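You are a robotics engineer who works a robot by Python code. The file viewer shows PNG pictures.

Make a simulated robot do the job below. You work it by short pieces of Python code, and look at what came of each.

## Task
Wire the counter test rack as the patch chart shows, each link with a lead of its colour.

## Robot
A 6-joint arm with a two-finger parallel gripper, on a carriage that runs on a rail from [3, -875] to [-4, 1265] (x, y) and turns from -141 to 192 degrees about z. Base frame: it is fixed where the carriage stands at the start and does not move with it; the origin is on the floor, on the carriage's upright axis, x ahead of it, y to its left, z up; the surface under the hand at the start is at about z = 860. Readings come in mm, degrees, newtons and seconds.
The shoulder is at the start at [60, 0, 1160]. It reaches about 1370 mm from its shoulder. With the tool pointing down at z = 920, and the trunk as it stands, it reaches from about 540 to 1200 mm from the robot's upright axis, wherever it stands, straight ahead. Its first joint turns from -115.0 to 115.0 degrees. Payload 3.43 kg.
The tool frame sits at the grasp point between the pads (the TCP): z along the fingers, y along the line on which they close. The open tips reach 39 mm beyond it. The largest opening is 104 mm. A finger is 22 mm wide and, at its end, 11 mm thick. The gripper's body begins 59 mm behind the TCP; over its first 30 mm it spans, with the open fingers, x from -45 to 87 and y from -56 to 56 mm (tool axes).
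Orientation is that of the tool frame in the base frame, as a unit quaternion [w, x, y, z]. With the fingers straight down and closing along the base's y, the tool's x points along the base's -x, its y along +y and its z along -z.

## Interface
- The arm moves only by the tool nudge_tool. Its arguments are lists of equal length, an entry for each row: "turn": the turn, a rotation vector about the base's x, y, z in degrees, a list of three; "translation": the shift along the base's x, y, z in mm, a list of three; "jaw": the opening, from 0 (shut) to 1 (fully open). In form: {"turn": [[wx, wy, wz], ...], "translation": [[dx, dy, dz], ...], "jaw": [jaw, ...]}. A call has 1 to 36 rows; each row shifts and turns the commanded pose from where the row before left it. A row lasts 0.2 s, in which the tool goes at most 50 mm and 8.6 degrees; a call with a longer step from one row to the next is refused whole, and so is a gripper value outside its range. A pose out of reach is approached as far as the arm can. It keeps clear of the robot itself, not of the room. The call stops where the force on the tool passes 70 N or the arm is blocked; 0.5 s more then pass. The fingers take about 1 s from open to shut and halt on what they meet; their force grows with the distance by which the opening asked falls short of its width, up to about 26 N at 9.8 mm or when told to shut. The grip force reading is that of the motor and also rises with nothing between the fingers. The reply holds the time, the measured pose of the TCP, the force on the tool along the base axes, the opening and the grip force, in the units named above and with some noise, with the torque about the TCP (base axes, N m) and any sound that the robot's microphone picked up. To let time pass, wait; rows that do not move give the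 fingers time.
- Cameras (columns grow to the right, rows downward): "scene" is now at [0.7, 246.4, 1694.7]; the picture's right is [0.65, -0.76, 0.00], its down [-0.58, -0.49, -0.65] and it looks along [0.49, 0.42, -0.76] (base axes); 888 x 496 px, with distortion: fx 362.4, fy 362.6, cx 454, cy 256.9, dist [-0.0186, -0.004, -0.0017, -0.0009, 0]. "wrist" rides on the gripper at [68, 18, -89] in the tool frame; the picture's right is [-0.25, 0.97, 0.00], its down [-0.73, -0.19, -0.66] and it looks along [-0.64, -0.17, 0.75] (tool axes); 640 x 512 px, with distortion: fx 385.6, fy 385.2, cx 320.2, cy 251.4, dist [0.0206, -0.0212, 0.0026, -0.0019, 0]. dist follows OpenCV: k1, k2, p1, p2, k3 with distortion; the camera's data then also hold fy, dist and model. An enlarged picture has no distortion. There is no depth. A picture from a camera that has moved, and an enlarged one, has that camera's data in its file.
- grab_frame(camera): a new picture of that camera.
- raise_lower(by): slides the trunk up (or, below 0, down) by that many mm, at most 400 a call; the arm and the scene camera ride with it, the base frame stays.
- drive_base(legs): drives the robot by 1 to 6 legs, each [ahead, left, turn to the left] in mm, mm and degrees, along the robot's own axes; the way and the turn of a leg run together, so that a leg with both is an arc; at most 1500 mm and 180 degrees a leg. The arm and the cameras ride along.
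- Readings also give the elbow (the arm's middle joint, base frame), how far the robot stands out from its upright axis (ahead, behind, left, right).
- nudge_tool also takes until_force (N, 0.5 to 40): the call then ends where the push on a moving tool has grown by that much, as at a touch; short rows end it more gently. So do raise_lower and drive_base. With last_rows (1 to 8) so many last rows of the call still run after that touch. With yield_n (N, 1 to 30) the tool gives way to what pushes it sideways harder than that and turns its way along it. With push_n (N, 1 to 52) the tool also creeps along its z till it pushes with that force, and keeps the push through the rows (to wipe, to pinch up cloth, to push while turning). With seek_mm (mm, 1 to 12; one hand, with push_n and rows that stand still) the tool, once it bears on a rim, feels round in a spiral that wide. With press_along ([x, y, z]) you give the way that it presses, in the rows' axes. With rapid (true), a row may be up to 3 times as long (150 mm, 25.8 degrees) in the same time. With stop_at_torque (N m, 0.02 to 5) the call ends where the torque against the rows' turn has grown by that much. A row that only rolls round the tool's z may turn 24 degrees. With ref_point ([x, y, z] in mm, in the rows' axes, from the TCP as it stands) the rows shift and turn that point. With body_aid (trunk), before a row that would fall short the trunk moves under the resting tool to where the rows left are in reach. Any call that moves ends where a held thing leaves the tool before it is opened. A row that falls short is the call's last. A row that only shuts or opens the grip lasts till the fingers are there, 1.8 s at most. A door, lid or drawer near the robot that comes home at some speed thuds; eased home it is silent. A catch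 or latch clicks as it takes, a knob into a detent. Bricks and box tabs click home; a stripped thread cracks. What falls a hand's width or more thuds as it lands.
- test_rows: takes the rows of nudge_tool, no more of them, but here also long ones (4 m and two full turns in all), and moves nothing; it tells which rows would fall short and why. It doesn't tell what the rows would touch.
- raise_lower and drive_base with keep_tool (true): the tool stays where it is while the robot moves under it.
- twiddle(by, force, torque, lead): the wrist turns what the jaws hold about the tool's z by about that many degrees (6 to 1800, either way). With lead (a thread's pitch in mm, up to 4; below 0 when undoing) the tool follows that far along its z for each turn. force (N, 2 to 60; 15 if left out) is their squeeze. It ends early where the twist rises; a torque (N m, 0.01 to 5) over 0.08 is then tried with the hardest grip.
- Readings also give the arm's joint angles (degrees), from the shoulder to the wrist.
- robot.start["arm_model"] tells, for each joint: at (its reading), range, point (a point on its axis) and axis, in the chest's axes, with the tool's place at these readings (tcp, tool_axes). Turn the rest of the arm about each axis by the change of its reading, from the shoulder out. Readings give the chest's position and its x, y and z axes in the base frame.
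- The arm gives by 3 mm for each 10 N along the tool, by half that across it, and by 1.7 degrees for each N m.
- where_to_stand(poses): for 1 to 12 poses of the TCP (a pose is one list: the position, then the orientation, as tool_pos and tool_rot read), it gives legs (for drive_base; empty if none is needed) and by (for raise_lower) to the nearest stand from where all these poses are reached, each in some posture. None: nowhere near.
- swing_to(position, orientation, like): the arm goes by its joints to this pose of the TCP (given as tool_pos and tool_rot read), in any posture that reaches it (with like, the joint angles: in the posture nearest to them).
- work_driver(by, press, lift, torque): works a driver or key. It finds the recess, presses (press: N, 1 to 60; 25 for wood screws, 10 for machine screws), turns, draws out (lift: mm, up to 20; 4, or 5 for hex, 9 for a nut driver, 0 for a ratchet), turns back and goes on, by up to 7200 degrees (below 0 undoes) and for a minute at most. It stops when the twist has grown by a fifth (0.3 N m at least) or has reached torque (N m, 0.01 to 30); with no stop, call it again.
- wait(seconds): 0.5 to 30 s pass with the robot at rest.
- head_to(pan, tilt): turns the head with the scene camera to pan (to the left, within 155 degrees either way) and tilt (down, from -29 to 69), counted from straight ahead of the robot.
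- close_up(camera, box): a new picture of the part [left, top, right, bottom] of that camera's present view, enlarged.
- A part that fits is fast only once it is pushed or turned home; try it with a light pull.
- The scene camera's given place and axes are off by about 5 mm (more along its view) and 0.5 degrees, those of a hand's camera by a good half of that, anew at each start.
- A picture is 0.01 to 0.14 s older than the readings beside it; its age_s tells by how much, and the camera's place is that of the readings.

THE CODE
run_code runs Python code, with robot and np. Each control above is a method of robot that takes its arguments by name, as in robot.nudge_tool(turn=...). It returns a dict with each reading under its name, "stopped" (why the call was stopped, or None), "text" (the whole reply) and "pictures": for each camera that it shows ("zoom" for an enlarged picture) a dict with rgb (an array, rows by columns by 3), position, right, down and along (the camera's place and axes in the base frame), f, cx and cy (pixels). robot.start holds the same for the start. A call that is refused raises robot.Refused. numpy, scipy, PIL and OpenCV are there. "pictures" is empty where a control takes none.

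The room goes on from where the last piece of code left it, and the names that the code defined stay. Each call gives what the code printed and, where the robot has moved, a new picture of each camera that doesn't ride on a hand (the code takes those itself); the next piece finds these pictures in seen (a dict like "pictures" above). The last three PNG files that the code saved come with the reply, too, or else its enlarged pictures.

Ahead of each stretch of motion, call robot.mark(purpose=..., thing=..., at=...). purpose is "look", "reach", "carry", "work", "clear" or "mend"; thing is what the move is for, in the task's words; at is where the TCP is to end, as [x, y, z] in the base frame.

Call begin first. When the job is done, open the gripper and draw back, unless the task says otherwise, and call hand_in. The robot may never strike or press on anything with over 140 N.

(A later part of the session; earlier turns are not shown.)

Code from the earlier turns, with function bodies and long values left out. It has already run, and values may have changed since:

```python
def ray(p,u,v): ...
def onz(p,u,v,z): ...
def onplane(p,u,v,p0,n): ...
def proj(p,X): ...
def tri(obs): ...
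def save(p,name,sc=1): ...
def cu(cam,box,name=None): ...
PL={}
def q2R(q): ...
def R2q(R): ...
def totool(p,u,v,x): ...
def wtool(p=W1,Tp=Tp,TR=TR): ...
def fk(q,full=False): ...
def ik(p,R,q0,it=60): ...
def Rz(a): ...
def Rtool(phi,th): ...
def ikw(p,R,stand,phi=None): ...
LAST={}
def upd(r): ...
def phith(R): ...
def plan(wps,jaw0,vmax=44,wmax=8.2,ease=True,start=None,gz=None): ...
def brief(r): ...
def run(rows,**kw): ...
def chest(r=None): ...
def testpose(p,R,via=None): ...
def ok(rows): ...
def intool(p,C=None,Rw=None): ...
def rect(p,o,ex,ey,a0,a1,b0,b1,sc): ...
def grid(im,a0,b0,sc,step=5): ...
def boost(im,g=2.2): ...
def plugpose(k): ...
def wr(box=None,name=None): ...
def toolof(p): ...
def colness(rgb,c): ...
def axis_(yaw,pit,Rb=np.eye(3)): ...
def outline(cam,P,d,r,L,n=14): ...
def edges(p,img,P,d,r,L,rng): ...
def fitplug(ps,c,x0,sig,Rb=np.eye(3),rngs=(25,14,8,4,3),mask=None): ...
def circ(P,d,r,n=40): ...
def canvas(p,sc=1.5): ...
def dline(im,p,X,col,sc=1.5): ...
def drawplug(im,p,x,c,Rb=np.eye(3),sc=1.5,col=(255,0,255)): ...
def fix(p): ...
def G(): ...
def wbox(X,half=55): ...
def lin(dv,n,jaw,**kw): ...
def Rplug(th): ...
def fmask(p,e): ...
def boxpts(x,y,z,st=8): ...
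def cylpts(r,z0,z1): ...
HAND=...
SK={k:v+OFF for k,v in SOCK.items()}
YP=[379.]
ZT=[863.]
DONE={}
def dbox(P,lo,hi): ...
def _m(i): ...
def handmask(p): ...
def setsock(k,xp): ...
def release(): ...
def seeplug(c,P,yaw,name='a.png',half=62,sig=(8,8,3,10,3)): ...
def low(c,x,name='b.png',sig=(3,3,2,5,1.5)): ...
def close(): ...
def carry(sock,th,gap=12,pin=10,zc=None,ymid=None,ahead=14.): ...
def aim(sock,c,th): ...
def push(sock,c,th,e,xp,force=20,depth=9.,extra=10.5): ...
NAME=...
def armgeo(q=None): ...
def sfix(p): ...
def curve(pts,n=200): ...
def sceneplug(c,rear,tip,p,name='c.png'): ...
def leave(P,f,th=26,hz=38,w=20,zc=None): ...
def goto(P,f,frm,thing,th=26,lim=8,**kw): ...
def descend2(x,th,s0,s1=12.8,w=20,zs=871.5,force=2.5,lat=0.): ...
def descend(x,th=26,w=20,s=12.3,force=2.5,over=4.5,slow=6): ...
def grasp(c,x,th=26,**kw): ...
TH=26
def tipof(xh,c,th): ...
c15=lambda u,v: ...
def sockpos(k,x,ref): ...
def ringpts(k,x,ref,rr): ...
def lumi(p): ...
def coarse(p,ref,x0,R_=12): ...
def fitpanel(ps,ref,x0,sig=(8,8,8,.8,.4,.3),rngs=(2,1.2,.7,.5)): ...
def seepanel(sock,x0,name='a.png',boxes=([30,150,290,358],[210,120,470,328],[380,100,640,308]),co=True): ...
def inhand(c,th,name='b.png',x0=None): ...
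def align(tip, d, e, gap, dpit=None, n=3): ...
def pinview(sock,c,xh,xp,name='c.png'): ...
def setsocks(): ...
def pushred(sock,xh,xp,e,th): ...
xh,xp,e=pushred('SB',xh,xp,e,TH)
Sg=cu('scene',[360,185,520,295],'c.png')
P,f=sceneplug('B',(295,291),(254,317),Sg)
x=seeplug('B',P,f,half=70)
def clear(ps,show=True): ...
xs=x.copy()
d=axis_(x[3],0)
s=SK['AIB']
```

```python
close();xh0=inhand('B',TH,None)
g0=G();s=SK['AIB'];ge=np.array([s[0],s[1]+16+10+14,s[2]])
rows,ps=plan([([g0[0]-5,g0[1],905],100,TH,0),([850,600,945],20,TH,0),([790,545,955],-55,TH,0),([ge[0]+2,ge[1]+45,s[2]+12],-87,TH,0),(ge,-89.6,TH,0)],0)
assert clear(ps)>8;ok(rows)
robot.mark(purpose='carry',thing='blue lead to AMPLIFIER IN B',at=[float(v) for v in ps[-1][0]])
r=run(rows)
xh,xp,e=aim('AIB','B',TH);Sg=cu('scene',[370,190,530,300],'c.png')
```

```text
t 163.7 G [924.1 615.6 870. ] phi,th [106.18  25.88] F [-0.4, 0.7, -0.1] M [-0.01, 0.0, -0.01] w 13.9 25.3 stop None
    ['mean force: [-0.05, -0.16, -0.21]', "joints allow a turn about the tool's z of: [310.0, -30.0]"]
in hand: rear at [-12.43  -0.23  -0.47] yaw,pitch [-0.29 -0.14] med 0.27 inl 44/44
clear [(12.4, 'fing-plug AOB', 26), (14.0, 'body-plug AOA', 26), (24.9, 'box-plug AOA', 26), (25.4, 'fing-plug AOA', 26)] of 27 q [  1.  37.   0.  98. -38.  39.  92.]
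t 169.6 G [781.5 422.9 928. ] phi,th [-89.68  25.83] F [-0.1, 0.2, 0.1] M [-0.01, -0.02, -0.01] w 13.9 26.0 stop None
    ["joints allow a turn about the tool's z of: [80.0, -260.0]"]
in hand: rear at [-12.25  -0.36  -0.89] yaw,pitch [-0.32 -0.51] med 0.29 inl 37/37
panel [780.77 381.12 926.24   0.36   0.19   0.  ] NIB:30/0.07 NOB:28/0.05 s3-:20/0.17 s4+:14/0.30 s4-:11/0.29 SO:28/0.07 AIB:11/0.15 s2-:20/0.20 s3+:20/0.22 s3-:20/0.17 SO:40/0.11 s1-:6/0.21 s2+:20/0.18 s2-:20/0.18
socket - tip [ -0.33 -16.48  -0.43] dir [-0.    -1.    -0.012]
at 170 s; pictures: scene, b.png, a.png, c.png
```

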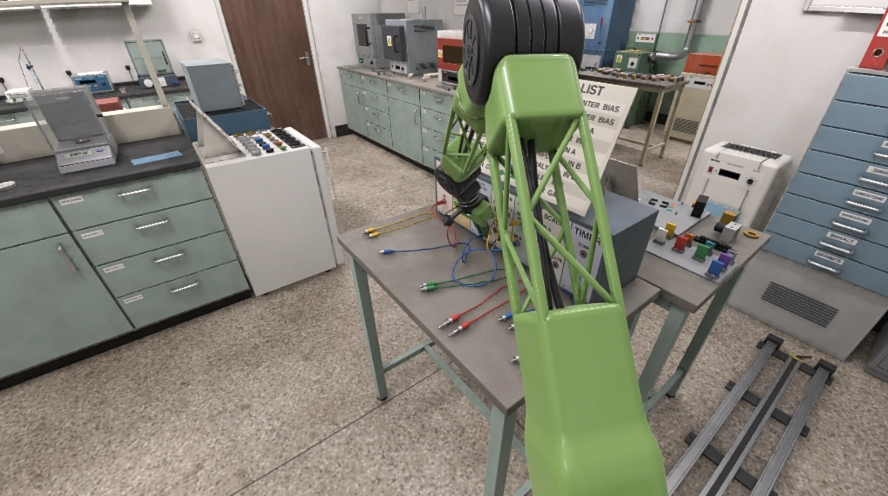

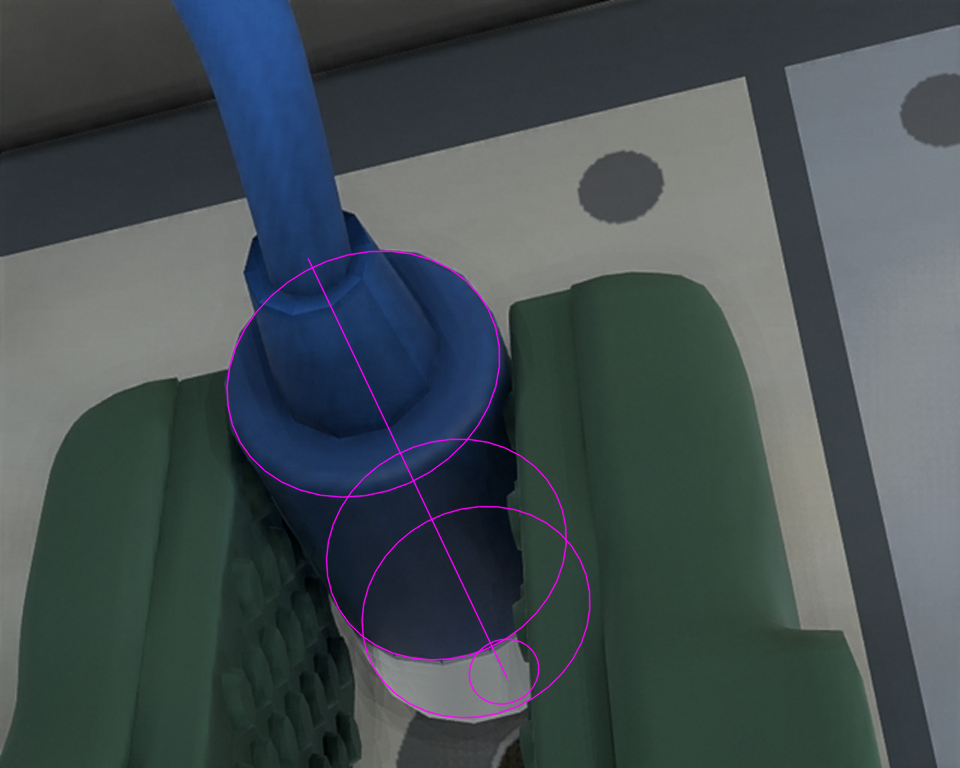

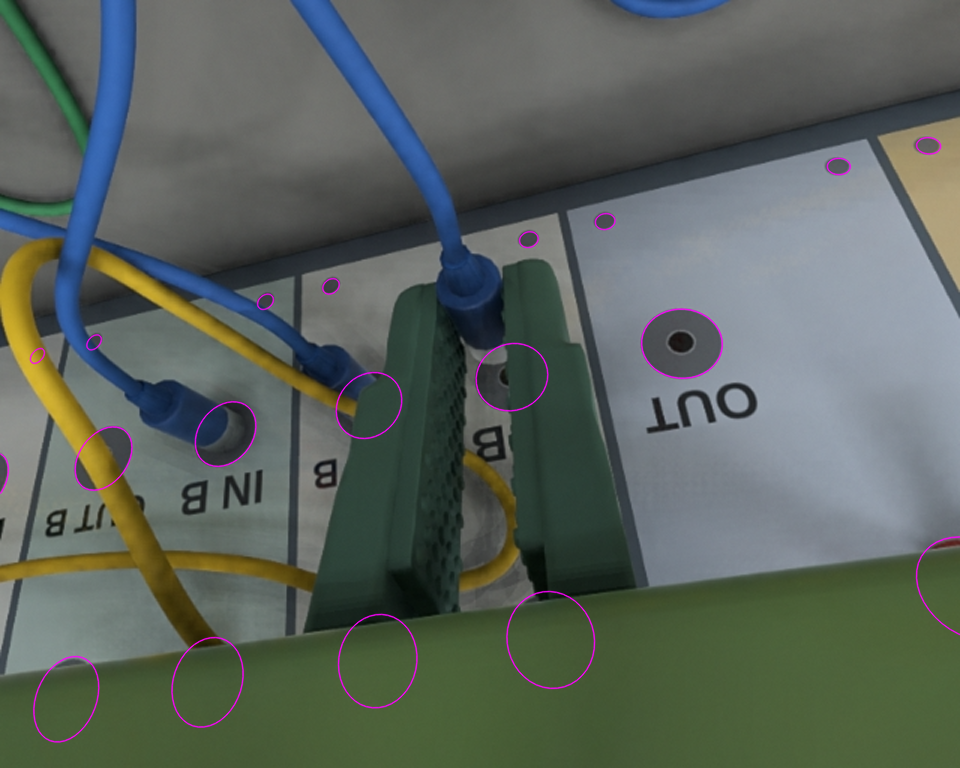

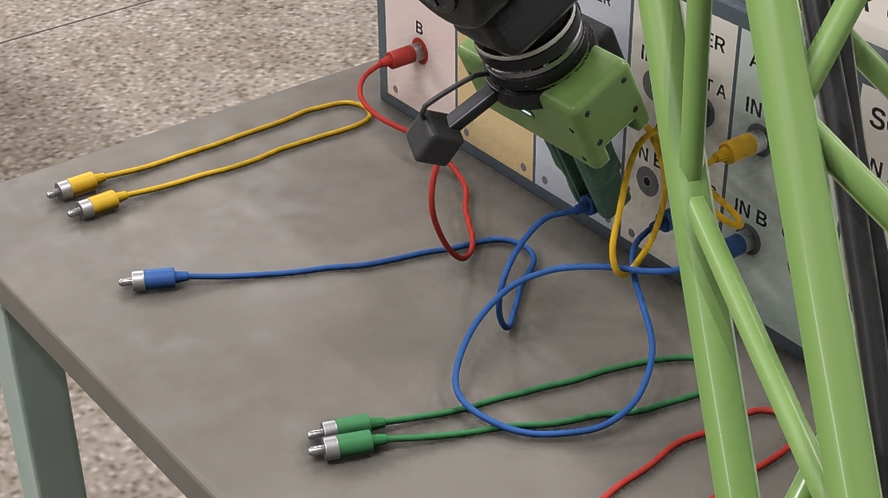

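```python
def push(sock,c,th,e,xp,force=20,depth=9.,extra=10.5):
    gap=-e[1];a=max(gap-3.,1.)
    tr=[[e[0]*.5,-a*.3,e[2]*.5],[e[0]*.4,-a*.4,e[2]*.4],[e[0]*.1,-a*.3,e[2]*.1]]
    rest=gap-a+depth+extra;n=int(np.ceil(rest/1.8))
    tr+=[[.005*rest/n,-rest/n,0]]*n
    robot.mark(purpose='work',thing='plug lead into '+NAME[sock],at=[float(v) for v in LAST['p']+e+[0,-depth,0]])
    r=run(dict(turn=[[0,0,0]]*len(tr),translation=[[float(v) for v in t] for t in tr],jaw=[0]*len(tr)),until_force=force)
    xh=inhand(c,th,None);xp=seepanel(sock,xp);tip,d=tipof(xh,c,th);e=xp[:3]-tip
    print('socket - tip',e.round(2),'SNAP' if 'snap' in r['text'] else 'no snap')
    return xp,e,'snap' in r['text']
xp,e,sn=push('AIB','B',TH,e,xp);Sg=cu('scene',[370,190,530,300],'c.png')
```

```text
t 173.7 G [780.5 395.6 928.2] phi,th [-89.46  25.58] F [3.8, 1.0, 2.0] M [-0.05, -0.09, 0.04] w 13.9 25.8 stop stopped in row 16: the force on the tool changed by as much as was asked; the commanded pose now lies on the row's line, as far along as the tool got
    ["joints allow a turn about the tool's z of: [80.0, -260.0]", 'heard: snap', "stopped in row 16: the force on the tool changed by as much as was asked; the commanded pose now lies on the row's line, as far along as the tool got"]
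in hand: rear at [-13.8   -0.28  -1.73] yaw,pitch [-0.32  0.34] med 0.37 inl 40/40
panel [780.27 380.93 926.36   0.28   0.3   -0.  ] AOB:23/0.06 NIB:30/0.05 NOB:12/0.08 s3-:20/0.18 s4+:10/0.41 SO:23/0.06 AOB:15/0.06 s3+:11/0.11 SO:40/0.09 s2-:20/0.19
socket - tip [ 0.03  9.1  -0.18] SNAP
at 174 s; pictures: scene, a.png, c.png
```

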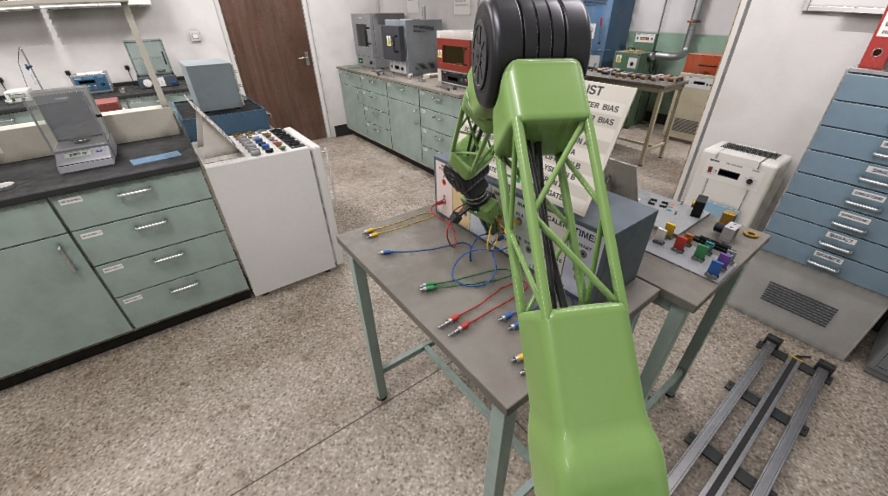

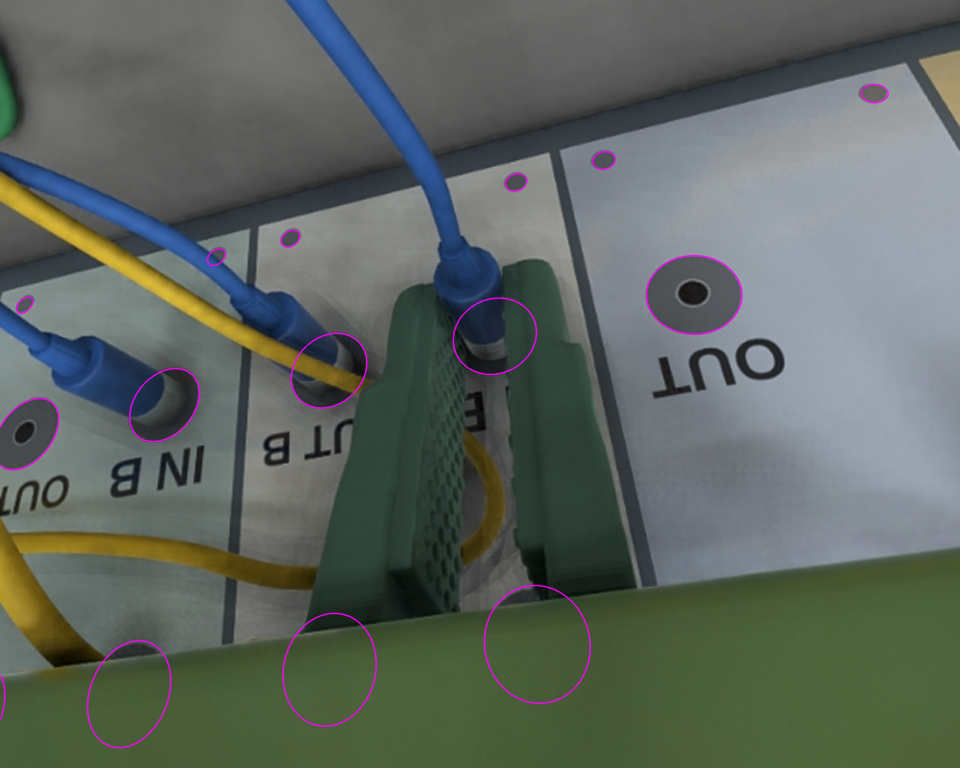

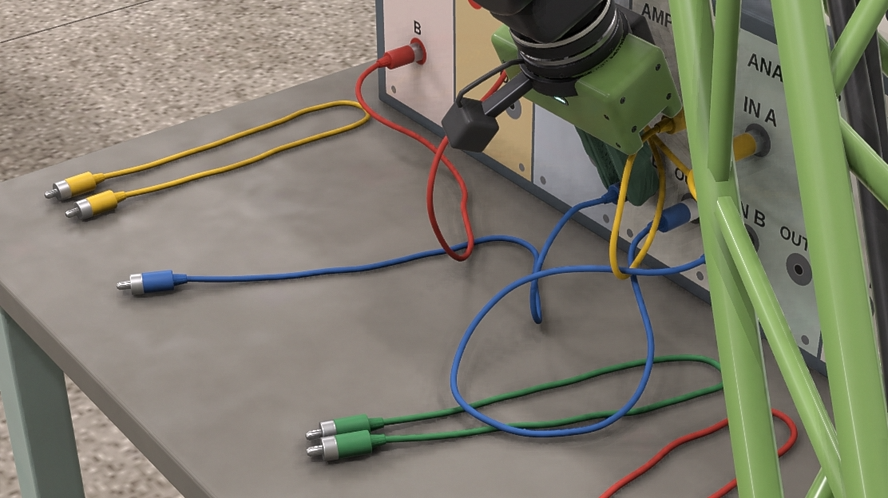

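```python
DONE['AIB']='B'
P,f=sceneplug('B',(172,280),(117,286),Sg)
r=goto(P,f,'AIB','far blue lead, second plug',zc=1010)
x=seeplug('B',P,f,half=70);wr(None,'b.png')
```

```text
scene plug [946.7 654.5 870. ] 64.3 36.0
clear [(27.5, 'fing-plug AOA', 0), (45.2, 'fing-rack', 0), (52.2, 'box-rack', 0), (55.8, 'fing-plug SB', 0)] of 20 q [  -6.   45.    0.   83.   33.   54. -104.]
t 175.3 G [780.2 395.  928.2] phi,th [-89.45  25.65] F [-0.4, 0.4, -0.1] M [0.03, 0.0, 0.0] w 25.5 0.0 stop None
    ['mean force: [-0.02, -0.25, -0.06]', "joints allow a turn about the tool's z of: [80.0, -260.0]"]
t 180.2 G [951.6 667.3 906.7] phi,th [64.15 26.34] F [0.3, -0.1, 0.1] M [0.03, 0.0, -0.04] w 20.6 0.1 stop None
    ["joints allow a turn about the tool's z of: [270.0, -60.0]"]
plug [949.19 650.65 871.84  63.81  -0.78] med 0.26 inl 70/70
at 180 s; pictures: scene, a.png, b.png
```

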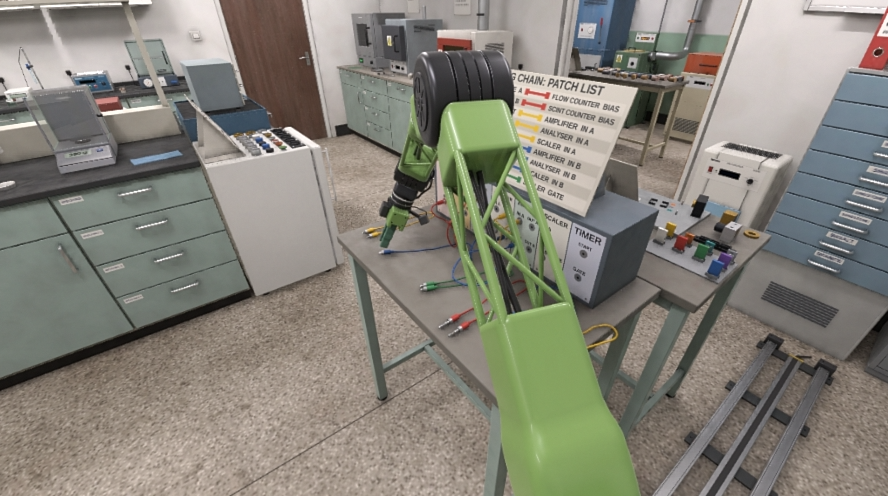

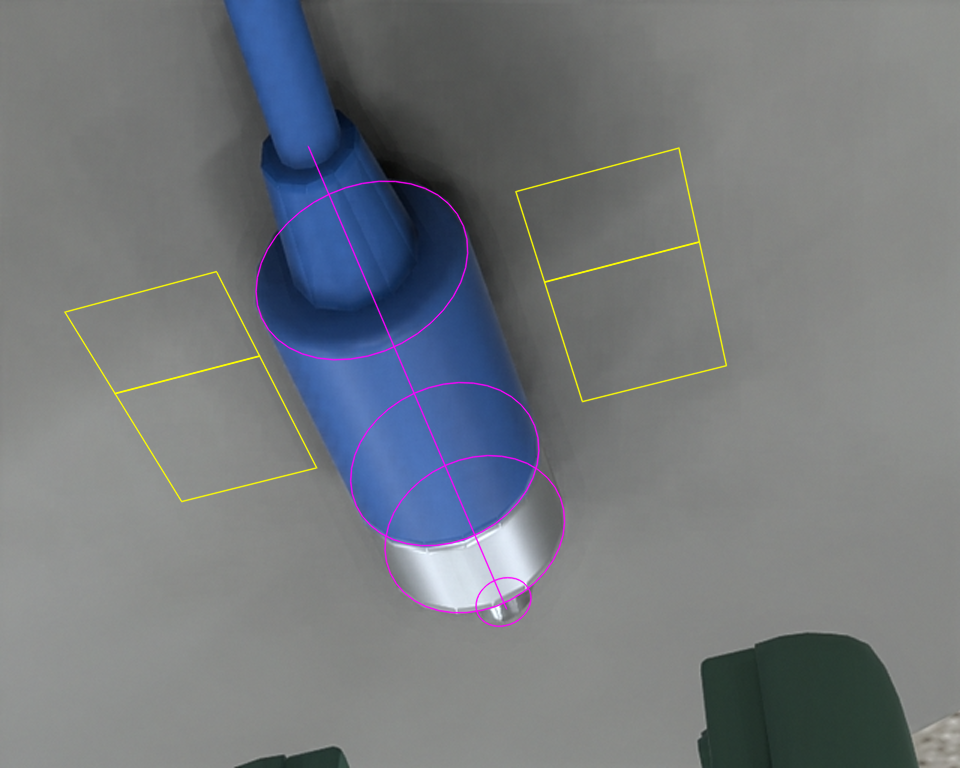

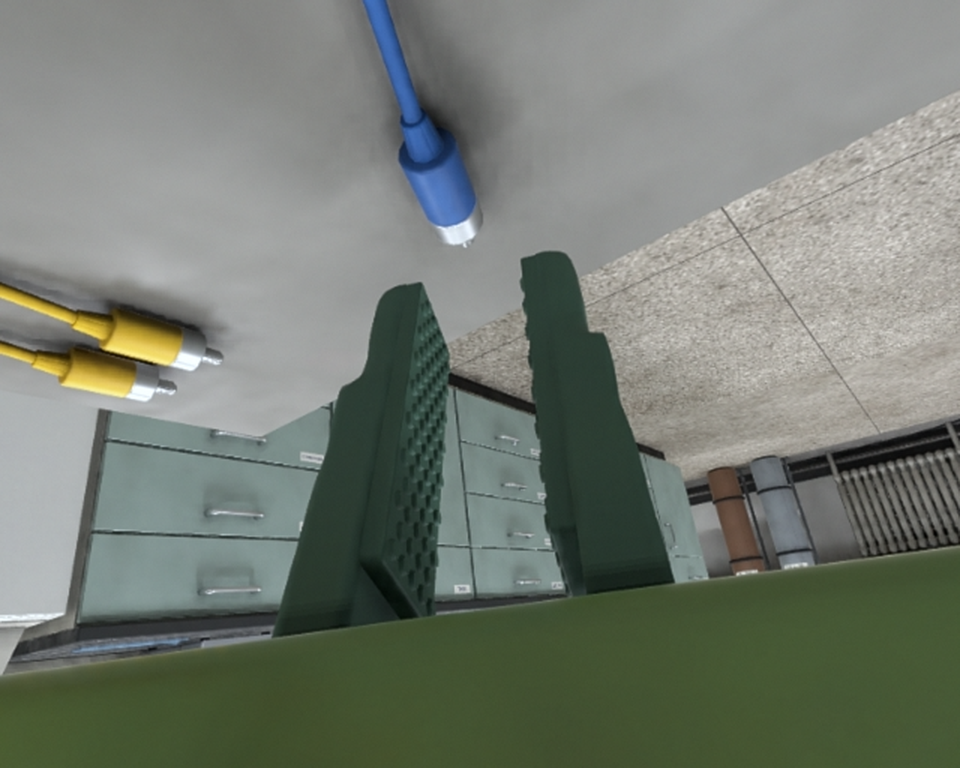

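```python
xh0=grasp('B',x,s=12.)
g0=G();s=SK['SO']
rows,ps=plan([([g0[0]-5,g0[1],905],58,TH,0),([885,630,950],-15,TH,0),([825,560,975],-85,TH,0)],0)
assert clear(ps)>8;ok(rows)
robot.mark(purpose='carry',thing='blue lead to SCINT COUNTER OUT',at=[float(s[0]),float(s[1]+44),float(s[2]+17)])
r=run(rows)
M3=fix(wr(None,'a.png'));Sg=cu('scene',[410,190,530,290],'c.png')
```

```text
clear [(57.4, 'cam-table', 7), (64.2, 'body-table', 7), (95.0, 'box-table', 7), (112.5, 'wrist-plug SB', 7)] of 8 q [  -5.   47.    0.   84.   34.   52. -106.]
t 183.5 G [953.6 659.9 870.9] phi,th [64.1  26.22] F [0.6, -0.3, 1.3] M [-0.01, -0.01, 0.0] w 20.6 0.1 stop stopped in row 14: the force on the tool changed by as much as was asked; the commanded pose now lies on the row's line, as far along as the tool got
    ["joints allow a turn about the tool's z of: [270.0, -60.0]", "stopped in row 14: the force on the tool changed by as much as was asked; the commanded pose now lies on the row's line, as far along as the tool got"]
plug [949.21 649.43 870.66  63.74  -0.81] rel [-11.32  -0.65  -0.26] med 0.25 inl 64/64
t 185.0 G [953.6 660.2 870.8] phi,th [63.44 26.32] F [0.0, 0.5, -0.2] M [0.02, -0.04, 0.03] w 14.0 26.5 stop None
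    ['mean force: [0.21, 0.08, 0.21]', "joints allow a turn about the tool's z of: [270.0, -60.0]"]
in hand: rear at [-10.17  -0.3   -0.69] yaw,pitch [-0.33  0.36] med 0.26 inl 44/44
clear [(77.5, 'cam-table', 0), (84.4, 'body-table', 0), (115.3, 'box-table', 0), (120.8, 'wrist-plug SB', 0)] of 20 q [ -9.  34.   0.  98. -36.  45.  94.]
t 189.4 G [826.1 561.  974.5] phi,th [-84.7   25.86] F [-0.7, 0.2, -0.3] M [0.02, -0.03, 0.02] w 14.0 25.3 stop None
    ["joints allow a turn about the tool's z of: [80.0, -260.0]"]
at 189 s; pictures: scene, b.png, a.png, c.png
```

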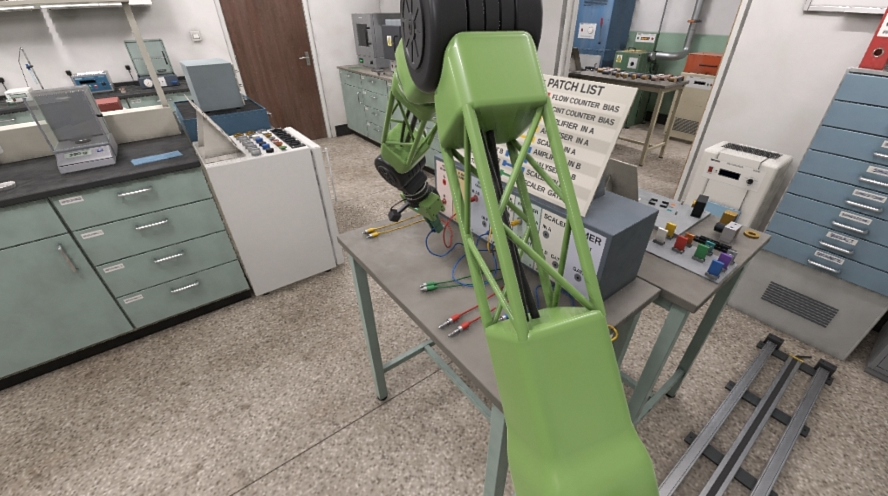

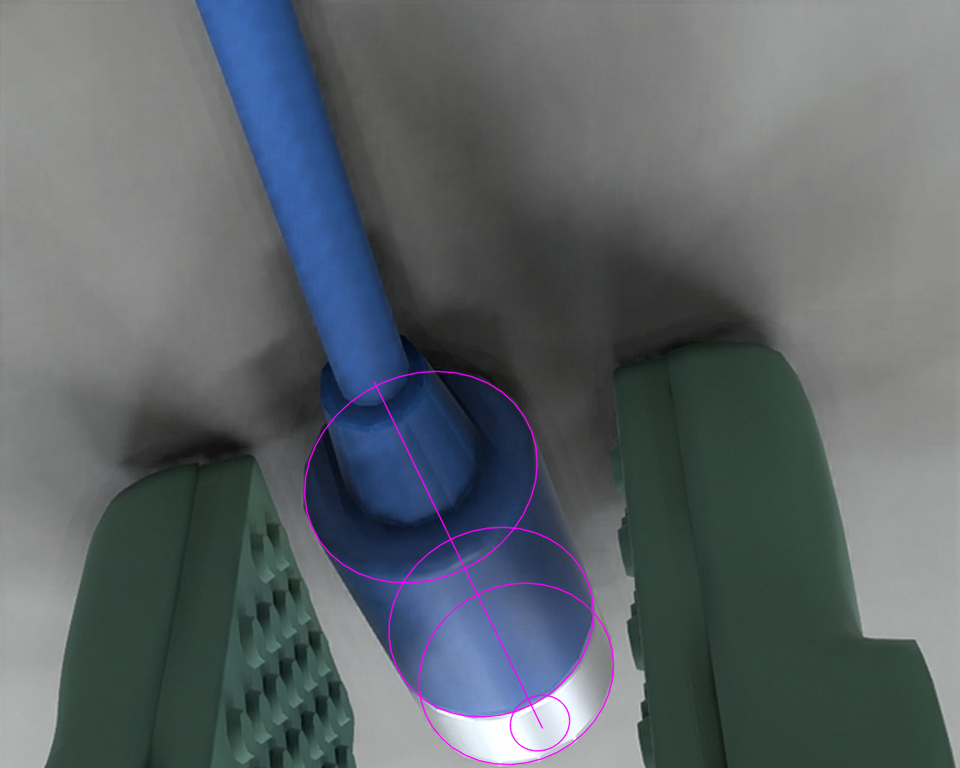

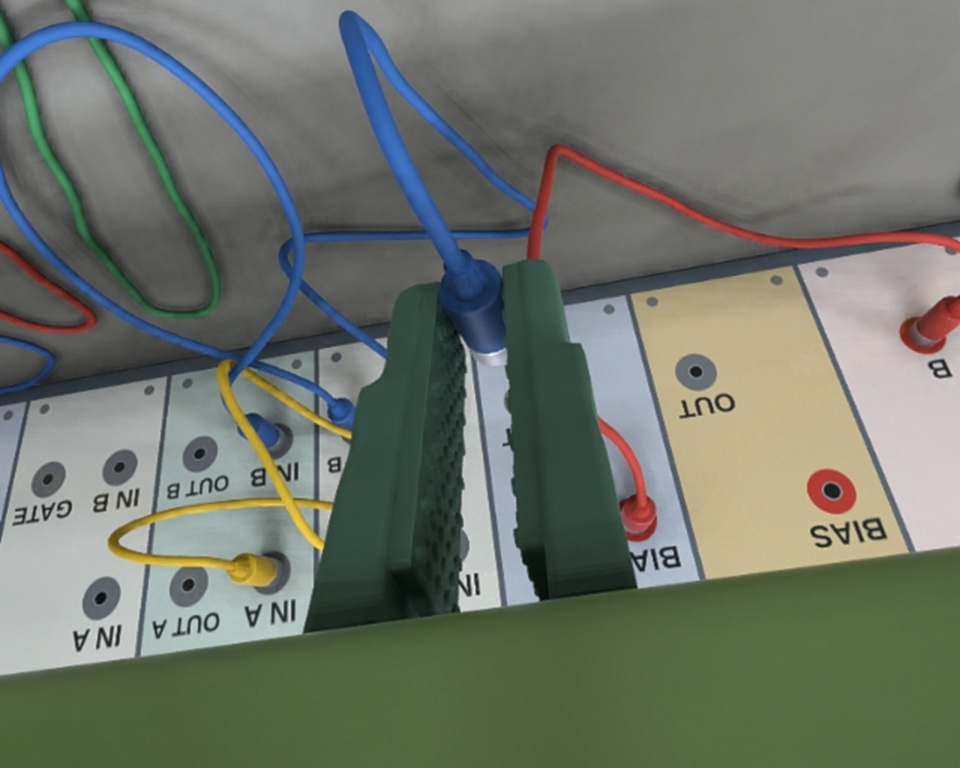

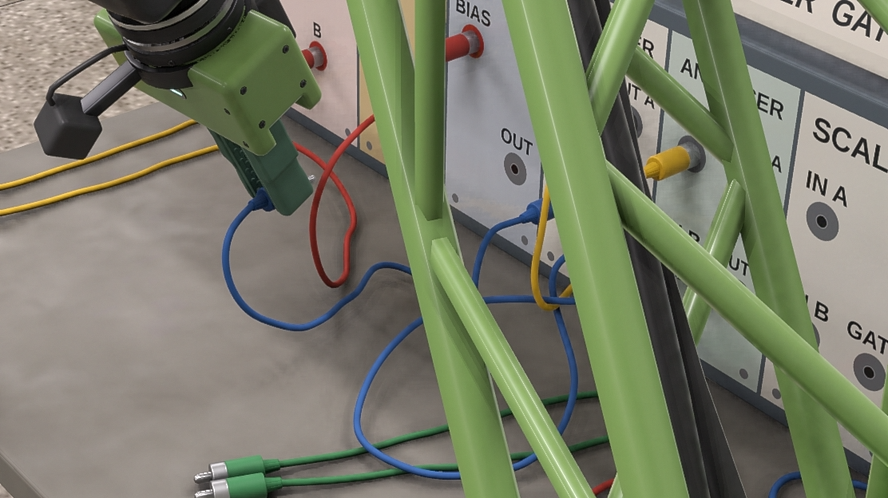

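```python
print(tri([(M3,*c15(556,148)),(sfix(Sg),335,284)]))
cs=curve([(372,120),(340,150),(318,190),(314,235),(325,272)])
for u in [(535,250),(603,425),(630,455)]:
    o=[tri([(M3,*c15(*u)),(sfix(Sg),*c)]) for c in cs];i=np.argmin([a[1][0] for a in o]);print(u,o[i][0].round(1),round(o[i][1][0],2))
ge=np.array([s[0],s[1]+14+10+17,s[2]+.5])
rows,ps=plan([([815,505,955],-88,TH,0),([819,455,935],-89.6,TH,0),(ge,-89.6,TH,0)],0,vmax=35)
assert clear(ps)>8;ok(rows)
r=run(rows)
xh,xp,e=aim('SO','B',TH);Sg=cu('scene',[410,190,530,290],'c.png')
```

```text
(array([858.591, 502.834, 873.701]), [0.6628887686648028, 0.6628887686650555])
(535, 250) [842.  530.4 938.5] 0.04
(603, 425) [857.  476.2 978. ] 0.35
(630, 455) [861.2 474.4 983.3] 7.18
clear [(15.1, 'body-plug SB', 5), (16.3, 'fing-plug AIB', 5), (25.5, 'box-plug SB', 5), (25.9, 'fing-plug SB', 5)] of 6 q [ -1.  40.   0.  91. -36.  43.  90.]
t 191.3 G [828.9 421.2 928.8] phi,th [-89.72  25.83] F [0.5, -0.7, -0.7] M [0.01, 0.02, -0.02] w 14.0 26.0 stop None
    ["joints allow a turn about the tool's z of: [80.0, -260.0]"]
in hand: rear at [-11.89  -0.03  -0.25] yaw,pitch [-0.31  0.  ] med 0.52 inl 32/36
panel [828.34 380.54 927.86   0.03   0.15   0.08] AIB:5/0.14 AOB:24/0.07 NIB:31/0.05 s3+:20/0.17 s3-:20/0.15 s4+:20/0.18 SO:11/0.10 AIB:5/0.14 s2+:20/0.14 s3+:20/0.17 FO:40/0.10 s1-:20/0.16 s2+:20/0.22
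socket - tip [ -0.41 -15.    -0.57] dir [-0.001 -1.    -0.003]
at 191 s; pictures: scene, b.png, a.png, c.png
```

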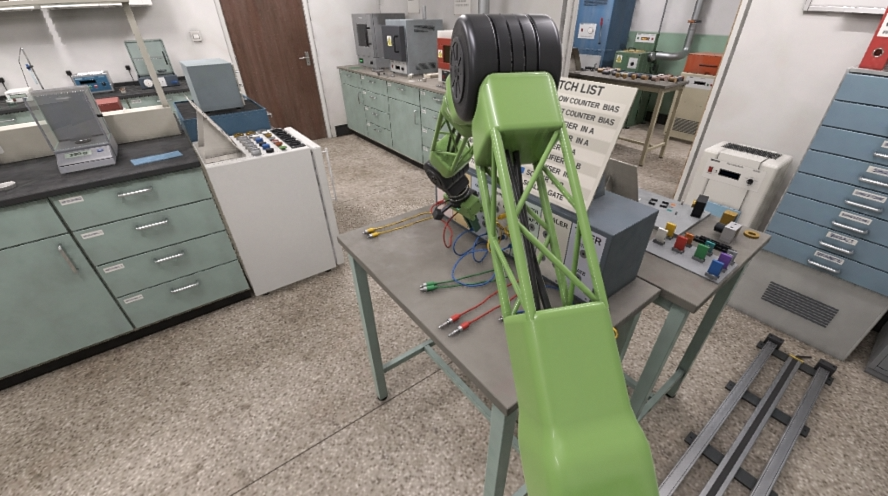

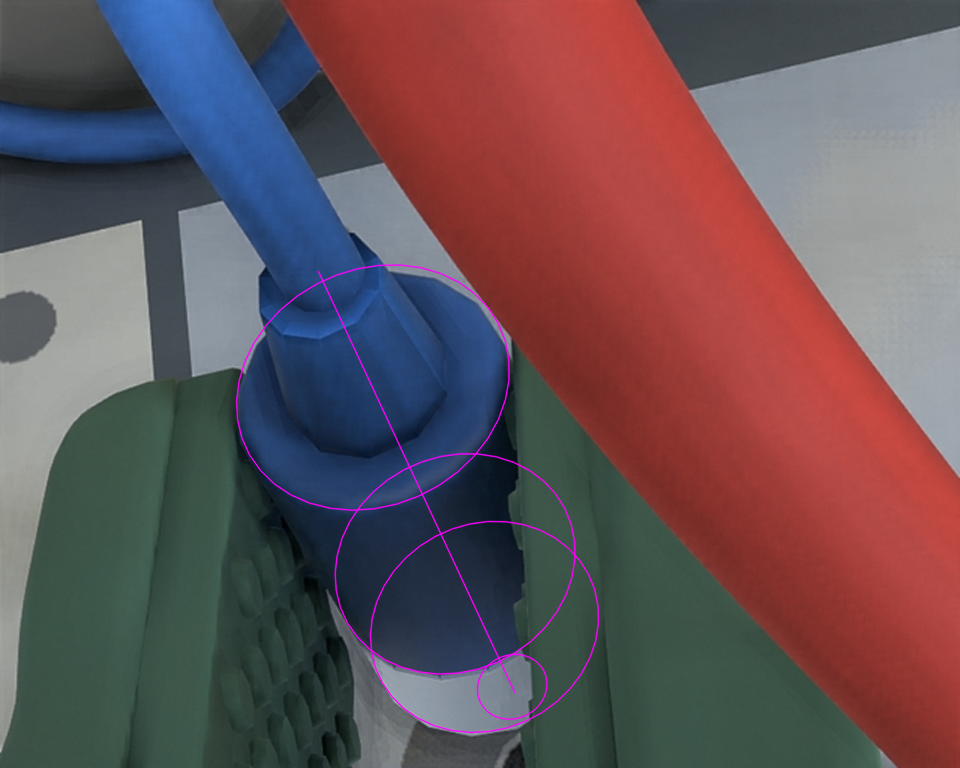

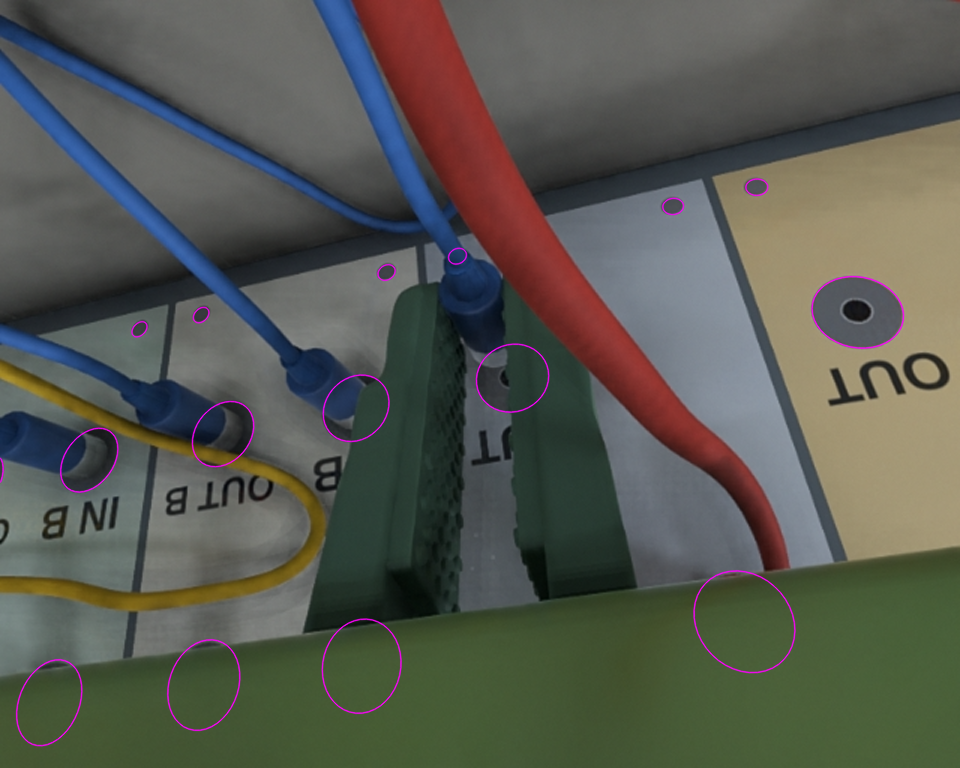

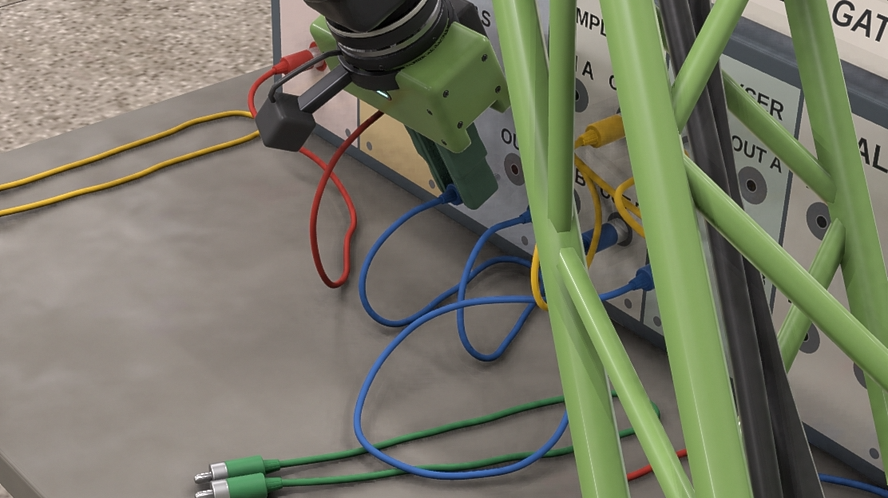

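```python
xp,e,sn=push('SO','B',TH,np.array([-.2,-14.3,-.2]),xp);Sg=cu('scene',[355,190,515,300],'c.png')
```

```text
t 195.1 G [827.8 400.1 929.1] phi,th [-89.27  25.58] F [3.9, 5.5, 1.8] M [0.1, -0.01, 0.1] w 13.5 25.8 stop stopped in row 16: the force on the tool changed by as much as was asked; the commanded pose now lies on the row's line, as far along as the tool got
    ["joints allow a turn about the tool's z of: [80.0, -260.0]", 'heard: snap', "stopped in row 16: the force on the tool changed by as much as was asked; the commanded pose now lies on the row's line, as far along as the tool got"]
in hand: rear at [-10.4   -0.34  -0.98] yaw,pitch [-0.33  0.41] med 0.29 inl 40/41
panel [827.4  382.03 927.96   0.47   0.12   0.05] AIB:24/0.09 AOB:23/0.07 NIB:12/0.06 s3+:13/0.11 s3-:20/0.14 s4+:20/0.17 SO:6/0.05 AIB:14/0.07 s2-:9/0.30 s3+:20/0.19 FO:40/0.09
socket - tip [-0.17  9.11 -0.25] SNAP
at 195 s; pictures: scene, a.png, c.png
```

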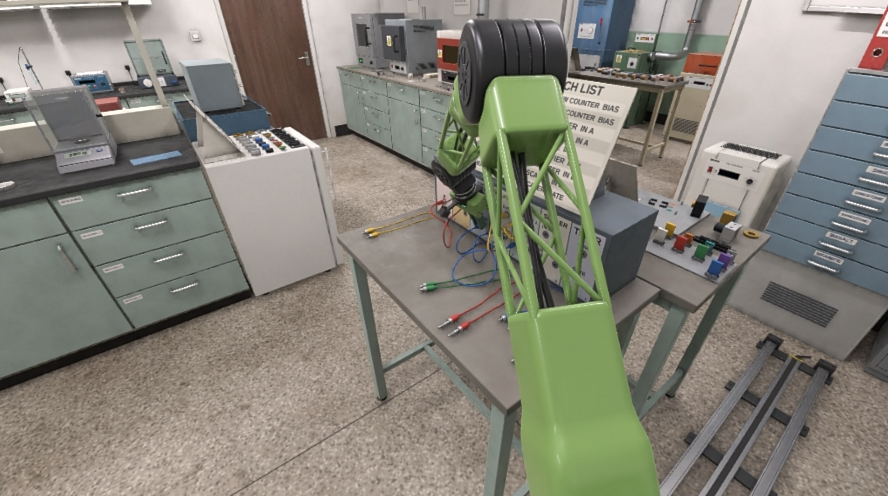

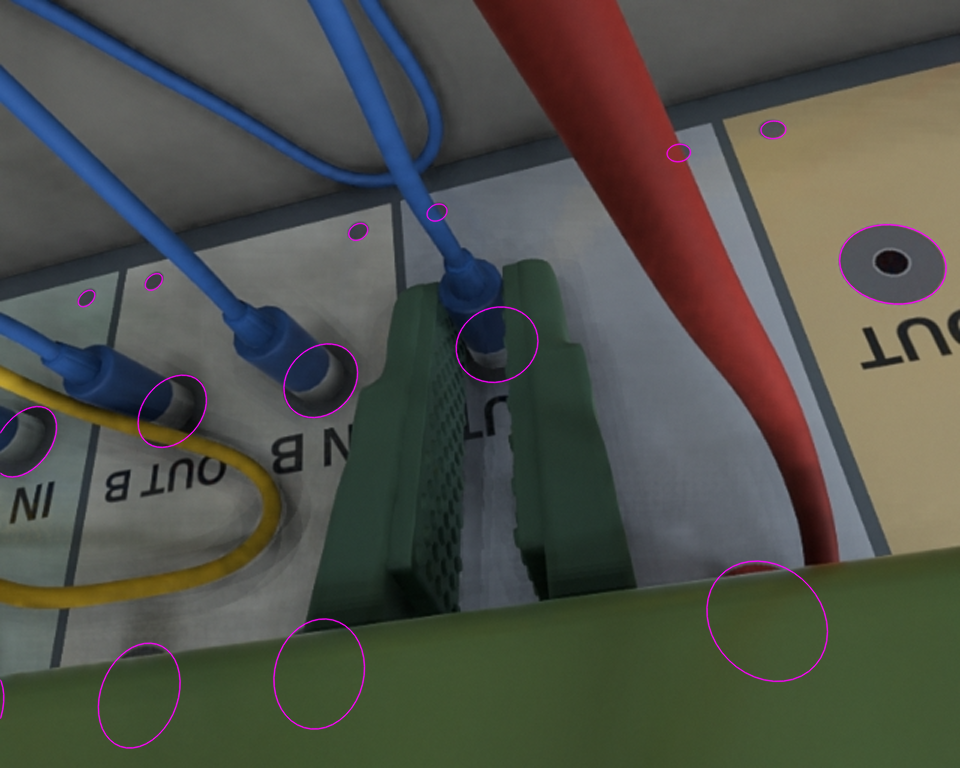

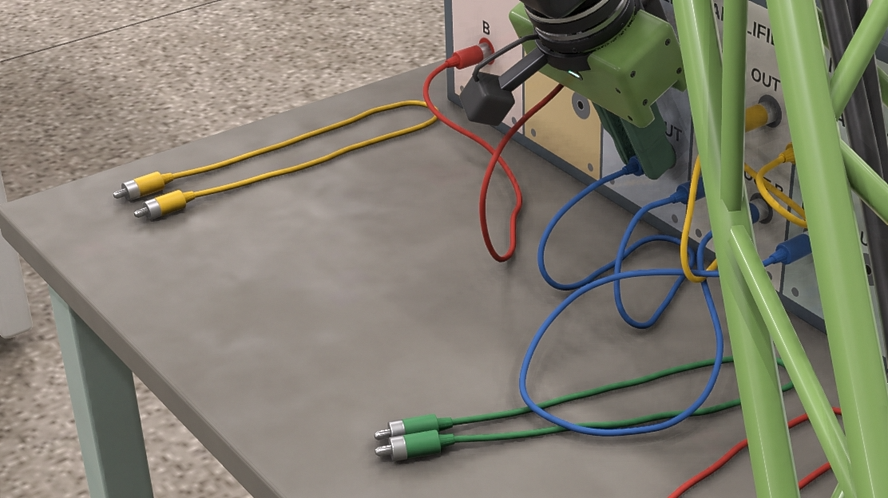

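```python
DONE['SO']='B'
P,f=sceneplug('Y',(184,200),(134,215),Sg)
P[:2]=PL['Y1b'][1][:2]+[8,-3];f=90.5
r=goto(P,f,'SO','far yellow lead, first plug',zc=1030)
x=seeplug('Y',P,f,half=70);wr(None,'b.png')
```

```text
scene plug [1063.8  635.4  870. ] 86.1 38.0
clear [(20.7, 'fing-plug SB', 0), (48.0, 'fing-rack', 0), (58.7, 'box-rack', 0), (61.2, 'body-rack', 0)] of 23 q [  -7.   60.    0.   47.   25.   83. -114.]
t 196.6 G [827.6 400.  929.1] phi,th [-89.27  25.58] F [-1.1, -1.0, -0.1] M [-0.02, -0.01, 0.02] w 26.3 0.1 stop None
    ['mean force: [-0.08, 0.02, -0.28]', "joints allow a turn about the tool's z of: [80.0, -260.0]"]
t 202.2 G [1068.2  642.   904.7] phi,th [89.94 26.23] F [0.2, 0.8, -0.5] M [0.01, 0.0, 0.05] w 20.8 0.1 stop None
    ["joints allow a turn about the tool's z of: [280.0, -50.0]"]
plug [1069.53  631.07  870.71   89.6    -1.13] med 0.25 inl 70/70
at 202 s; pictures: scene, a.png, b.png
```

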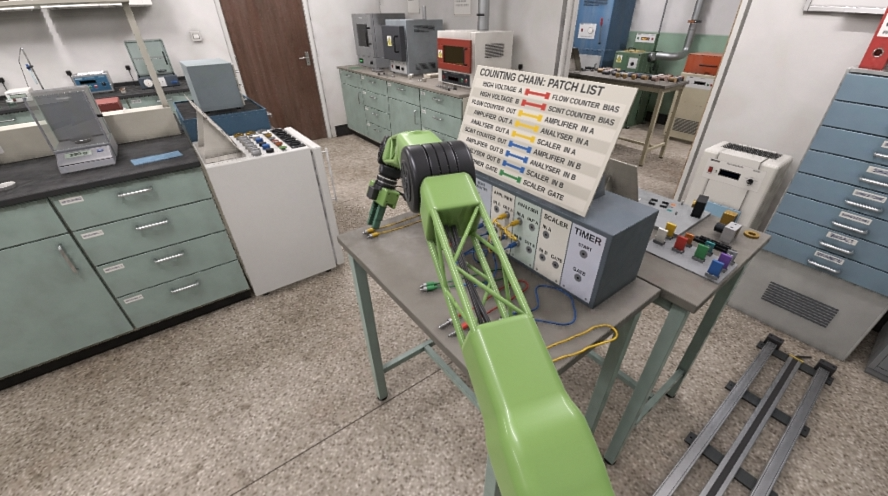

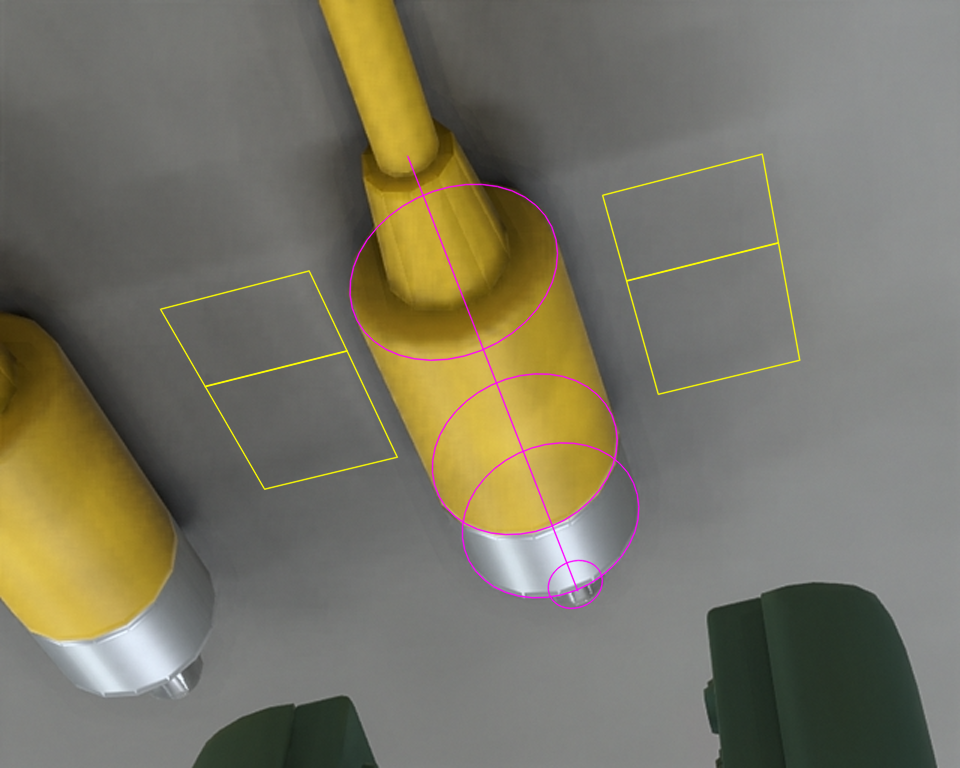

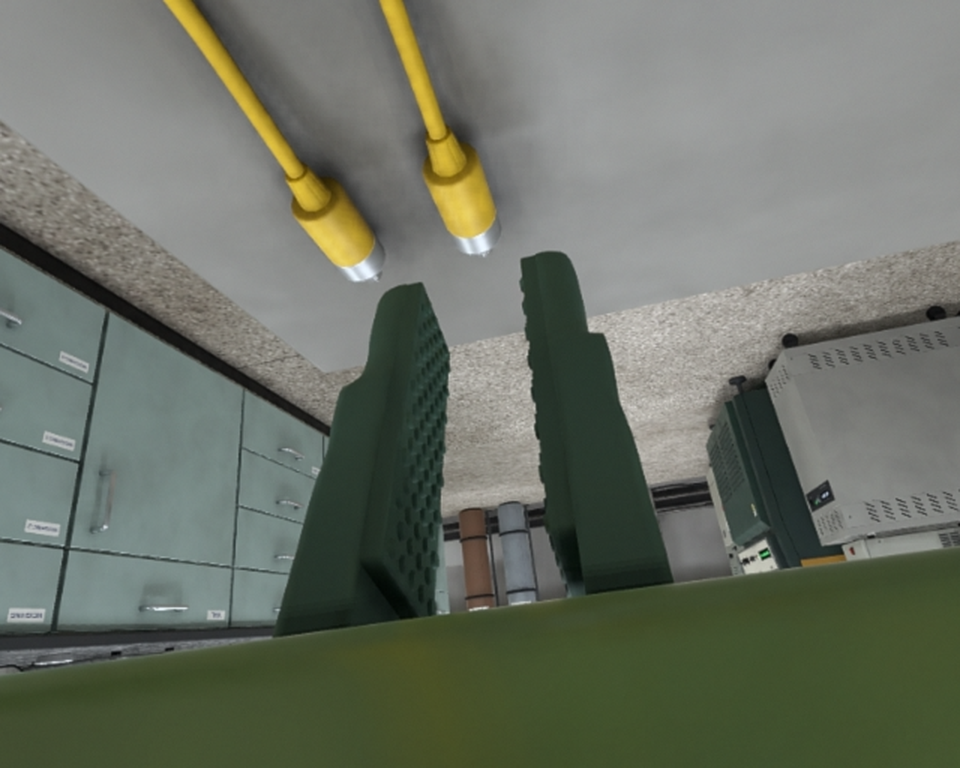

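```python
xh0=grasp('Y',x,s=12.3)
g0=G();s=SK['FO'];ge=np.array([s[0],s[1]+14+10+15,s[2]+.5])
rows,ps=plan([([g0[0]-8,g0[1]-5,908],83,TH,0),([985,590,960],5,TH,0),([935,520,962],-62,TH,0),([ge[0]+4,ge[1]+40,s[2]+14],-87,TH,0),(ge,-89.6,TH,0)],0)
assert clear(ps)>8;ok(rows)
robot.mark(purpose='carry',thing='yellow lead to FLOW COUNTER OUT',at=[float(v) for v in ps[-1][0]])
r=run(rows)
xh,xp,e=aim('FO','Y',TH);Sg=cu('scene',[345,190,505,300],'c.png')
```

```text
clear [(57.4, 'cam-table', 6), (64.2, 'body-table', 6), (80.1, 'cam-plug HVB', 6), (95.0, 'box-table', 6)] of 7 q [  -7.   61.    0.   50.   25.   79. -115.]
t 205.3 G [1071.1  641.9  870.2] phi,th [89.94 26.23] F [-0.6, 0.1, 1.6] M [0.02, -0.01, 0.03] w 20.8 0.0 stop stopped in row 13: the force on the tool changed by as much as was asked; the commanded pose now lies on the row's line, as far along as the tool got
    ["joints allow a turn about the tool's z of: [280.0, -50.0]", "stopped in row 13: the force on the tool changed by as much as was asked; the commanded pose now lies on the row's line, as far along as the tool got"]
plug [1069.29  630.33  870.22   89.55   -1.01] rel [-11.59   1.78   0.  ] med 0.24 inl 58/58
t 206.4 G [1071.1  642.   870. ] phi,th [89.9  26.09] F [0.2, -0.1, 0.2] M [0.03, 0.0, 0.01] w 13.9 25.7 stop None
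    ['mean force: [0.0, -0.03, 0.03]', "joints allow a turn about the tool's z of: [280.0, -50.0]"]
in hand: rear at [-11.28  -0.21  -0.17] yaw,pitch [-0.27 -0.16] med 0.28 inl 42/42
clear [(13.7, 'body-plug SB', 24), (27.1, 'fing-plug SB', 24), (27.5, 'box-plug SB', 24), (29.0, 'fing-rack', 24)] of 25 q [ -3.  46.   0.  77. -32.  51.  86.]
t 208.5 G [1017.7  614.6  951.9] phi,th [41.16 26.13] F [-0.1, 0.1, 1.6] M [-0.04, -0.03, -0.03] w 0.0 25.6 stop stopped in row 9: the held thing left the tool; the commanded pose is now the measured one
    ["joints allow a turn about the tool's z of: [250.0, -90.0]", 'stopped in row 9: the held thing left the tool; the commanded pose is now the measured one']
in hand: rear at [-15.36  -0.28  -1.31] yaw,pitch [-0.29 -1.65] med 1.84 inl 14/29
Traceback (most recent call last):
  File "code68", line 7, in <module>
    xh,xp,e=aim('FO','Y',TH);Sg=cu('scene',[345,190,505,300],'c.png')
            ~~~^^^^^^^^^^^^^
  File "code34", line 20, in aim
    xh=inhand(c,th);xp=seepanel(sock,np.r_[SK[sock],.2,.27,-.2]);tip,d=tipof(xh,c,th)
                       ~~~~~~~~^^^^^^^^^^^^^^^^^^^^^^^^^^^^^^^^^
  File "code52", line 64, in seepanel
    if co: x0=coarse(p,sock,x0)
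              ~~~~~~^^^^^^^^^^^
  File "code52", line 23, in coarse
    ins=np.vstack(ins);out=np.vstack(out);best=(-1e9,None)
ValueError: need at least one array to concatenate
at 209 s; pictures: scene, b.png
```

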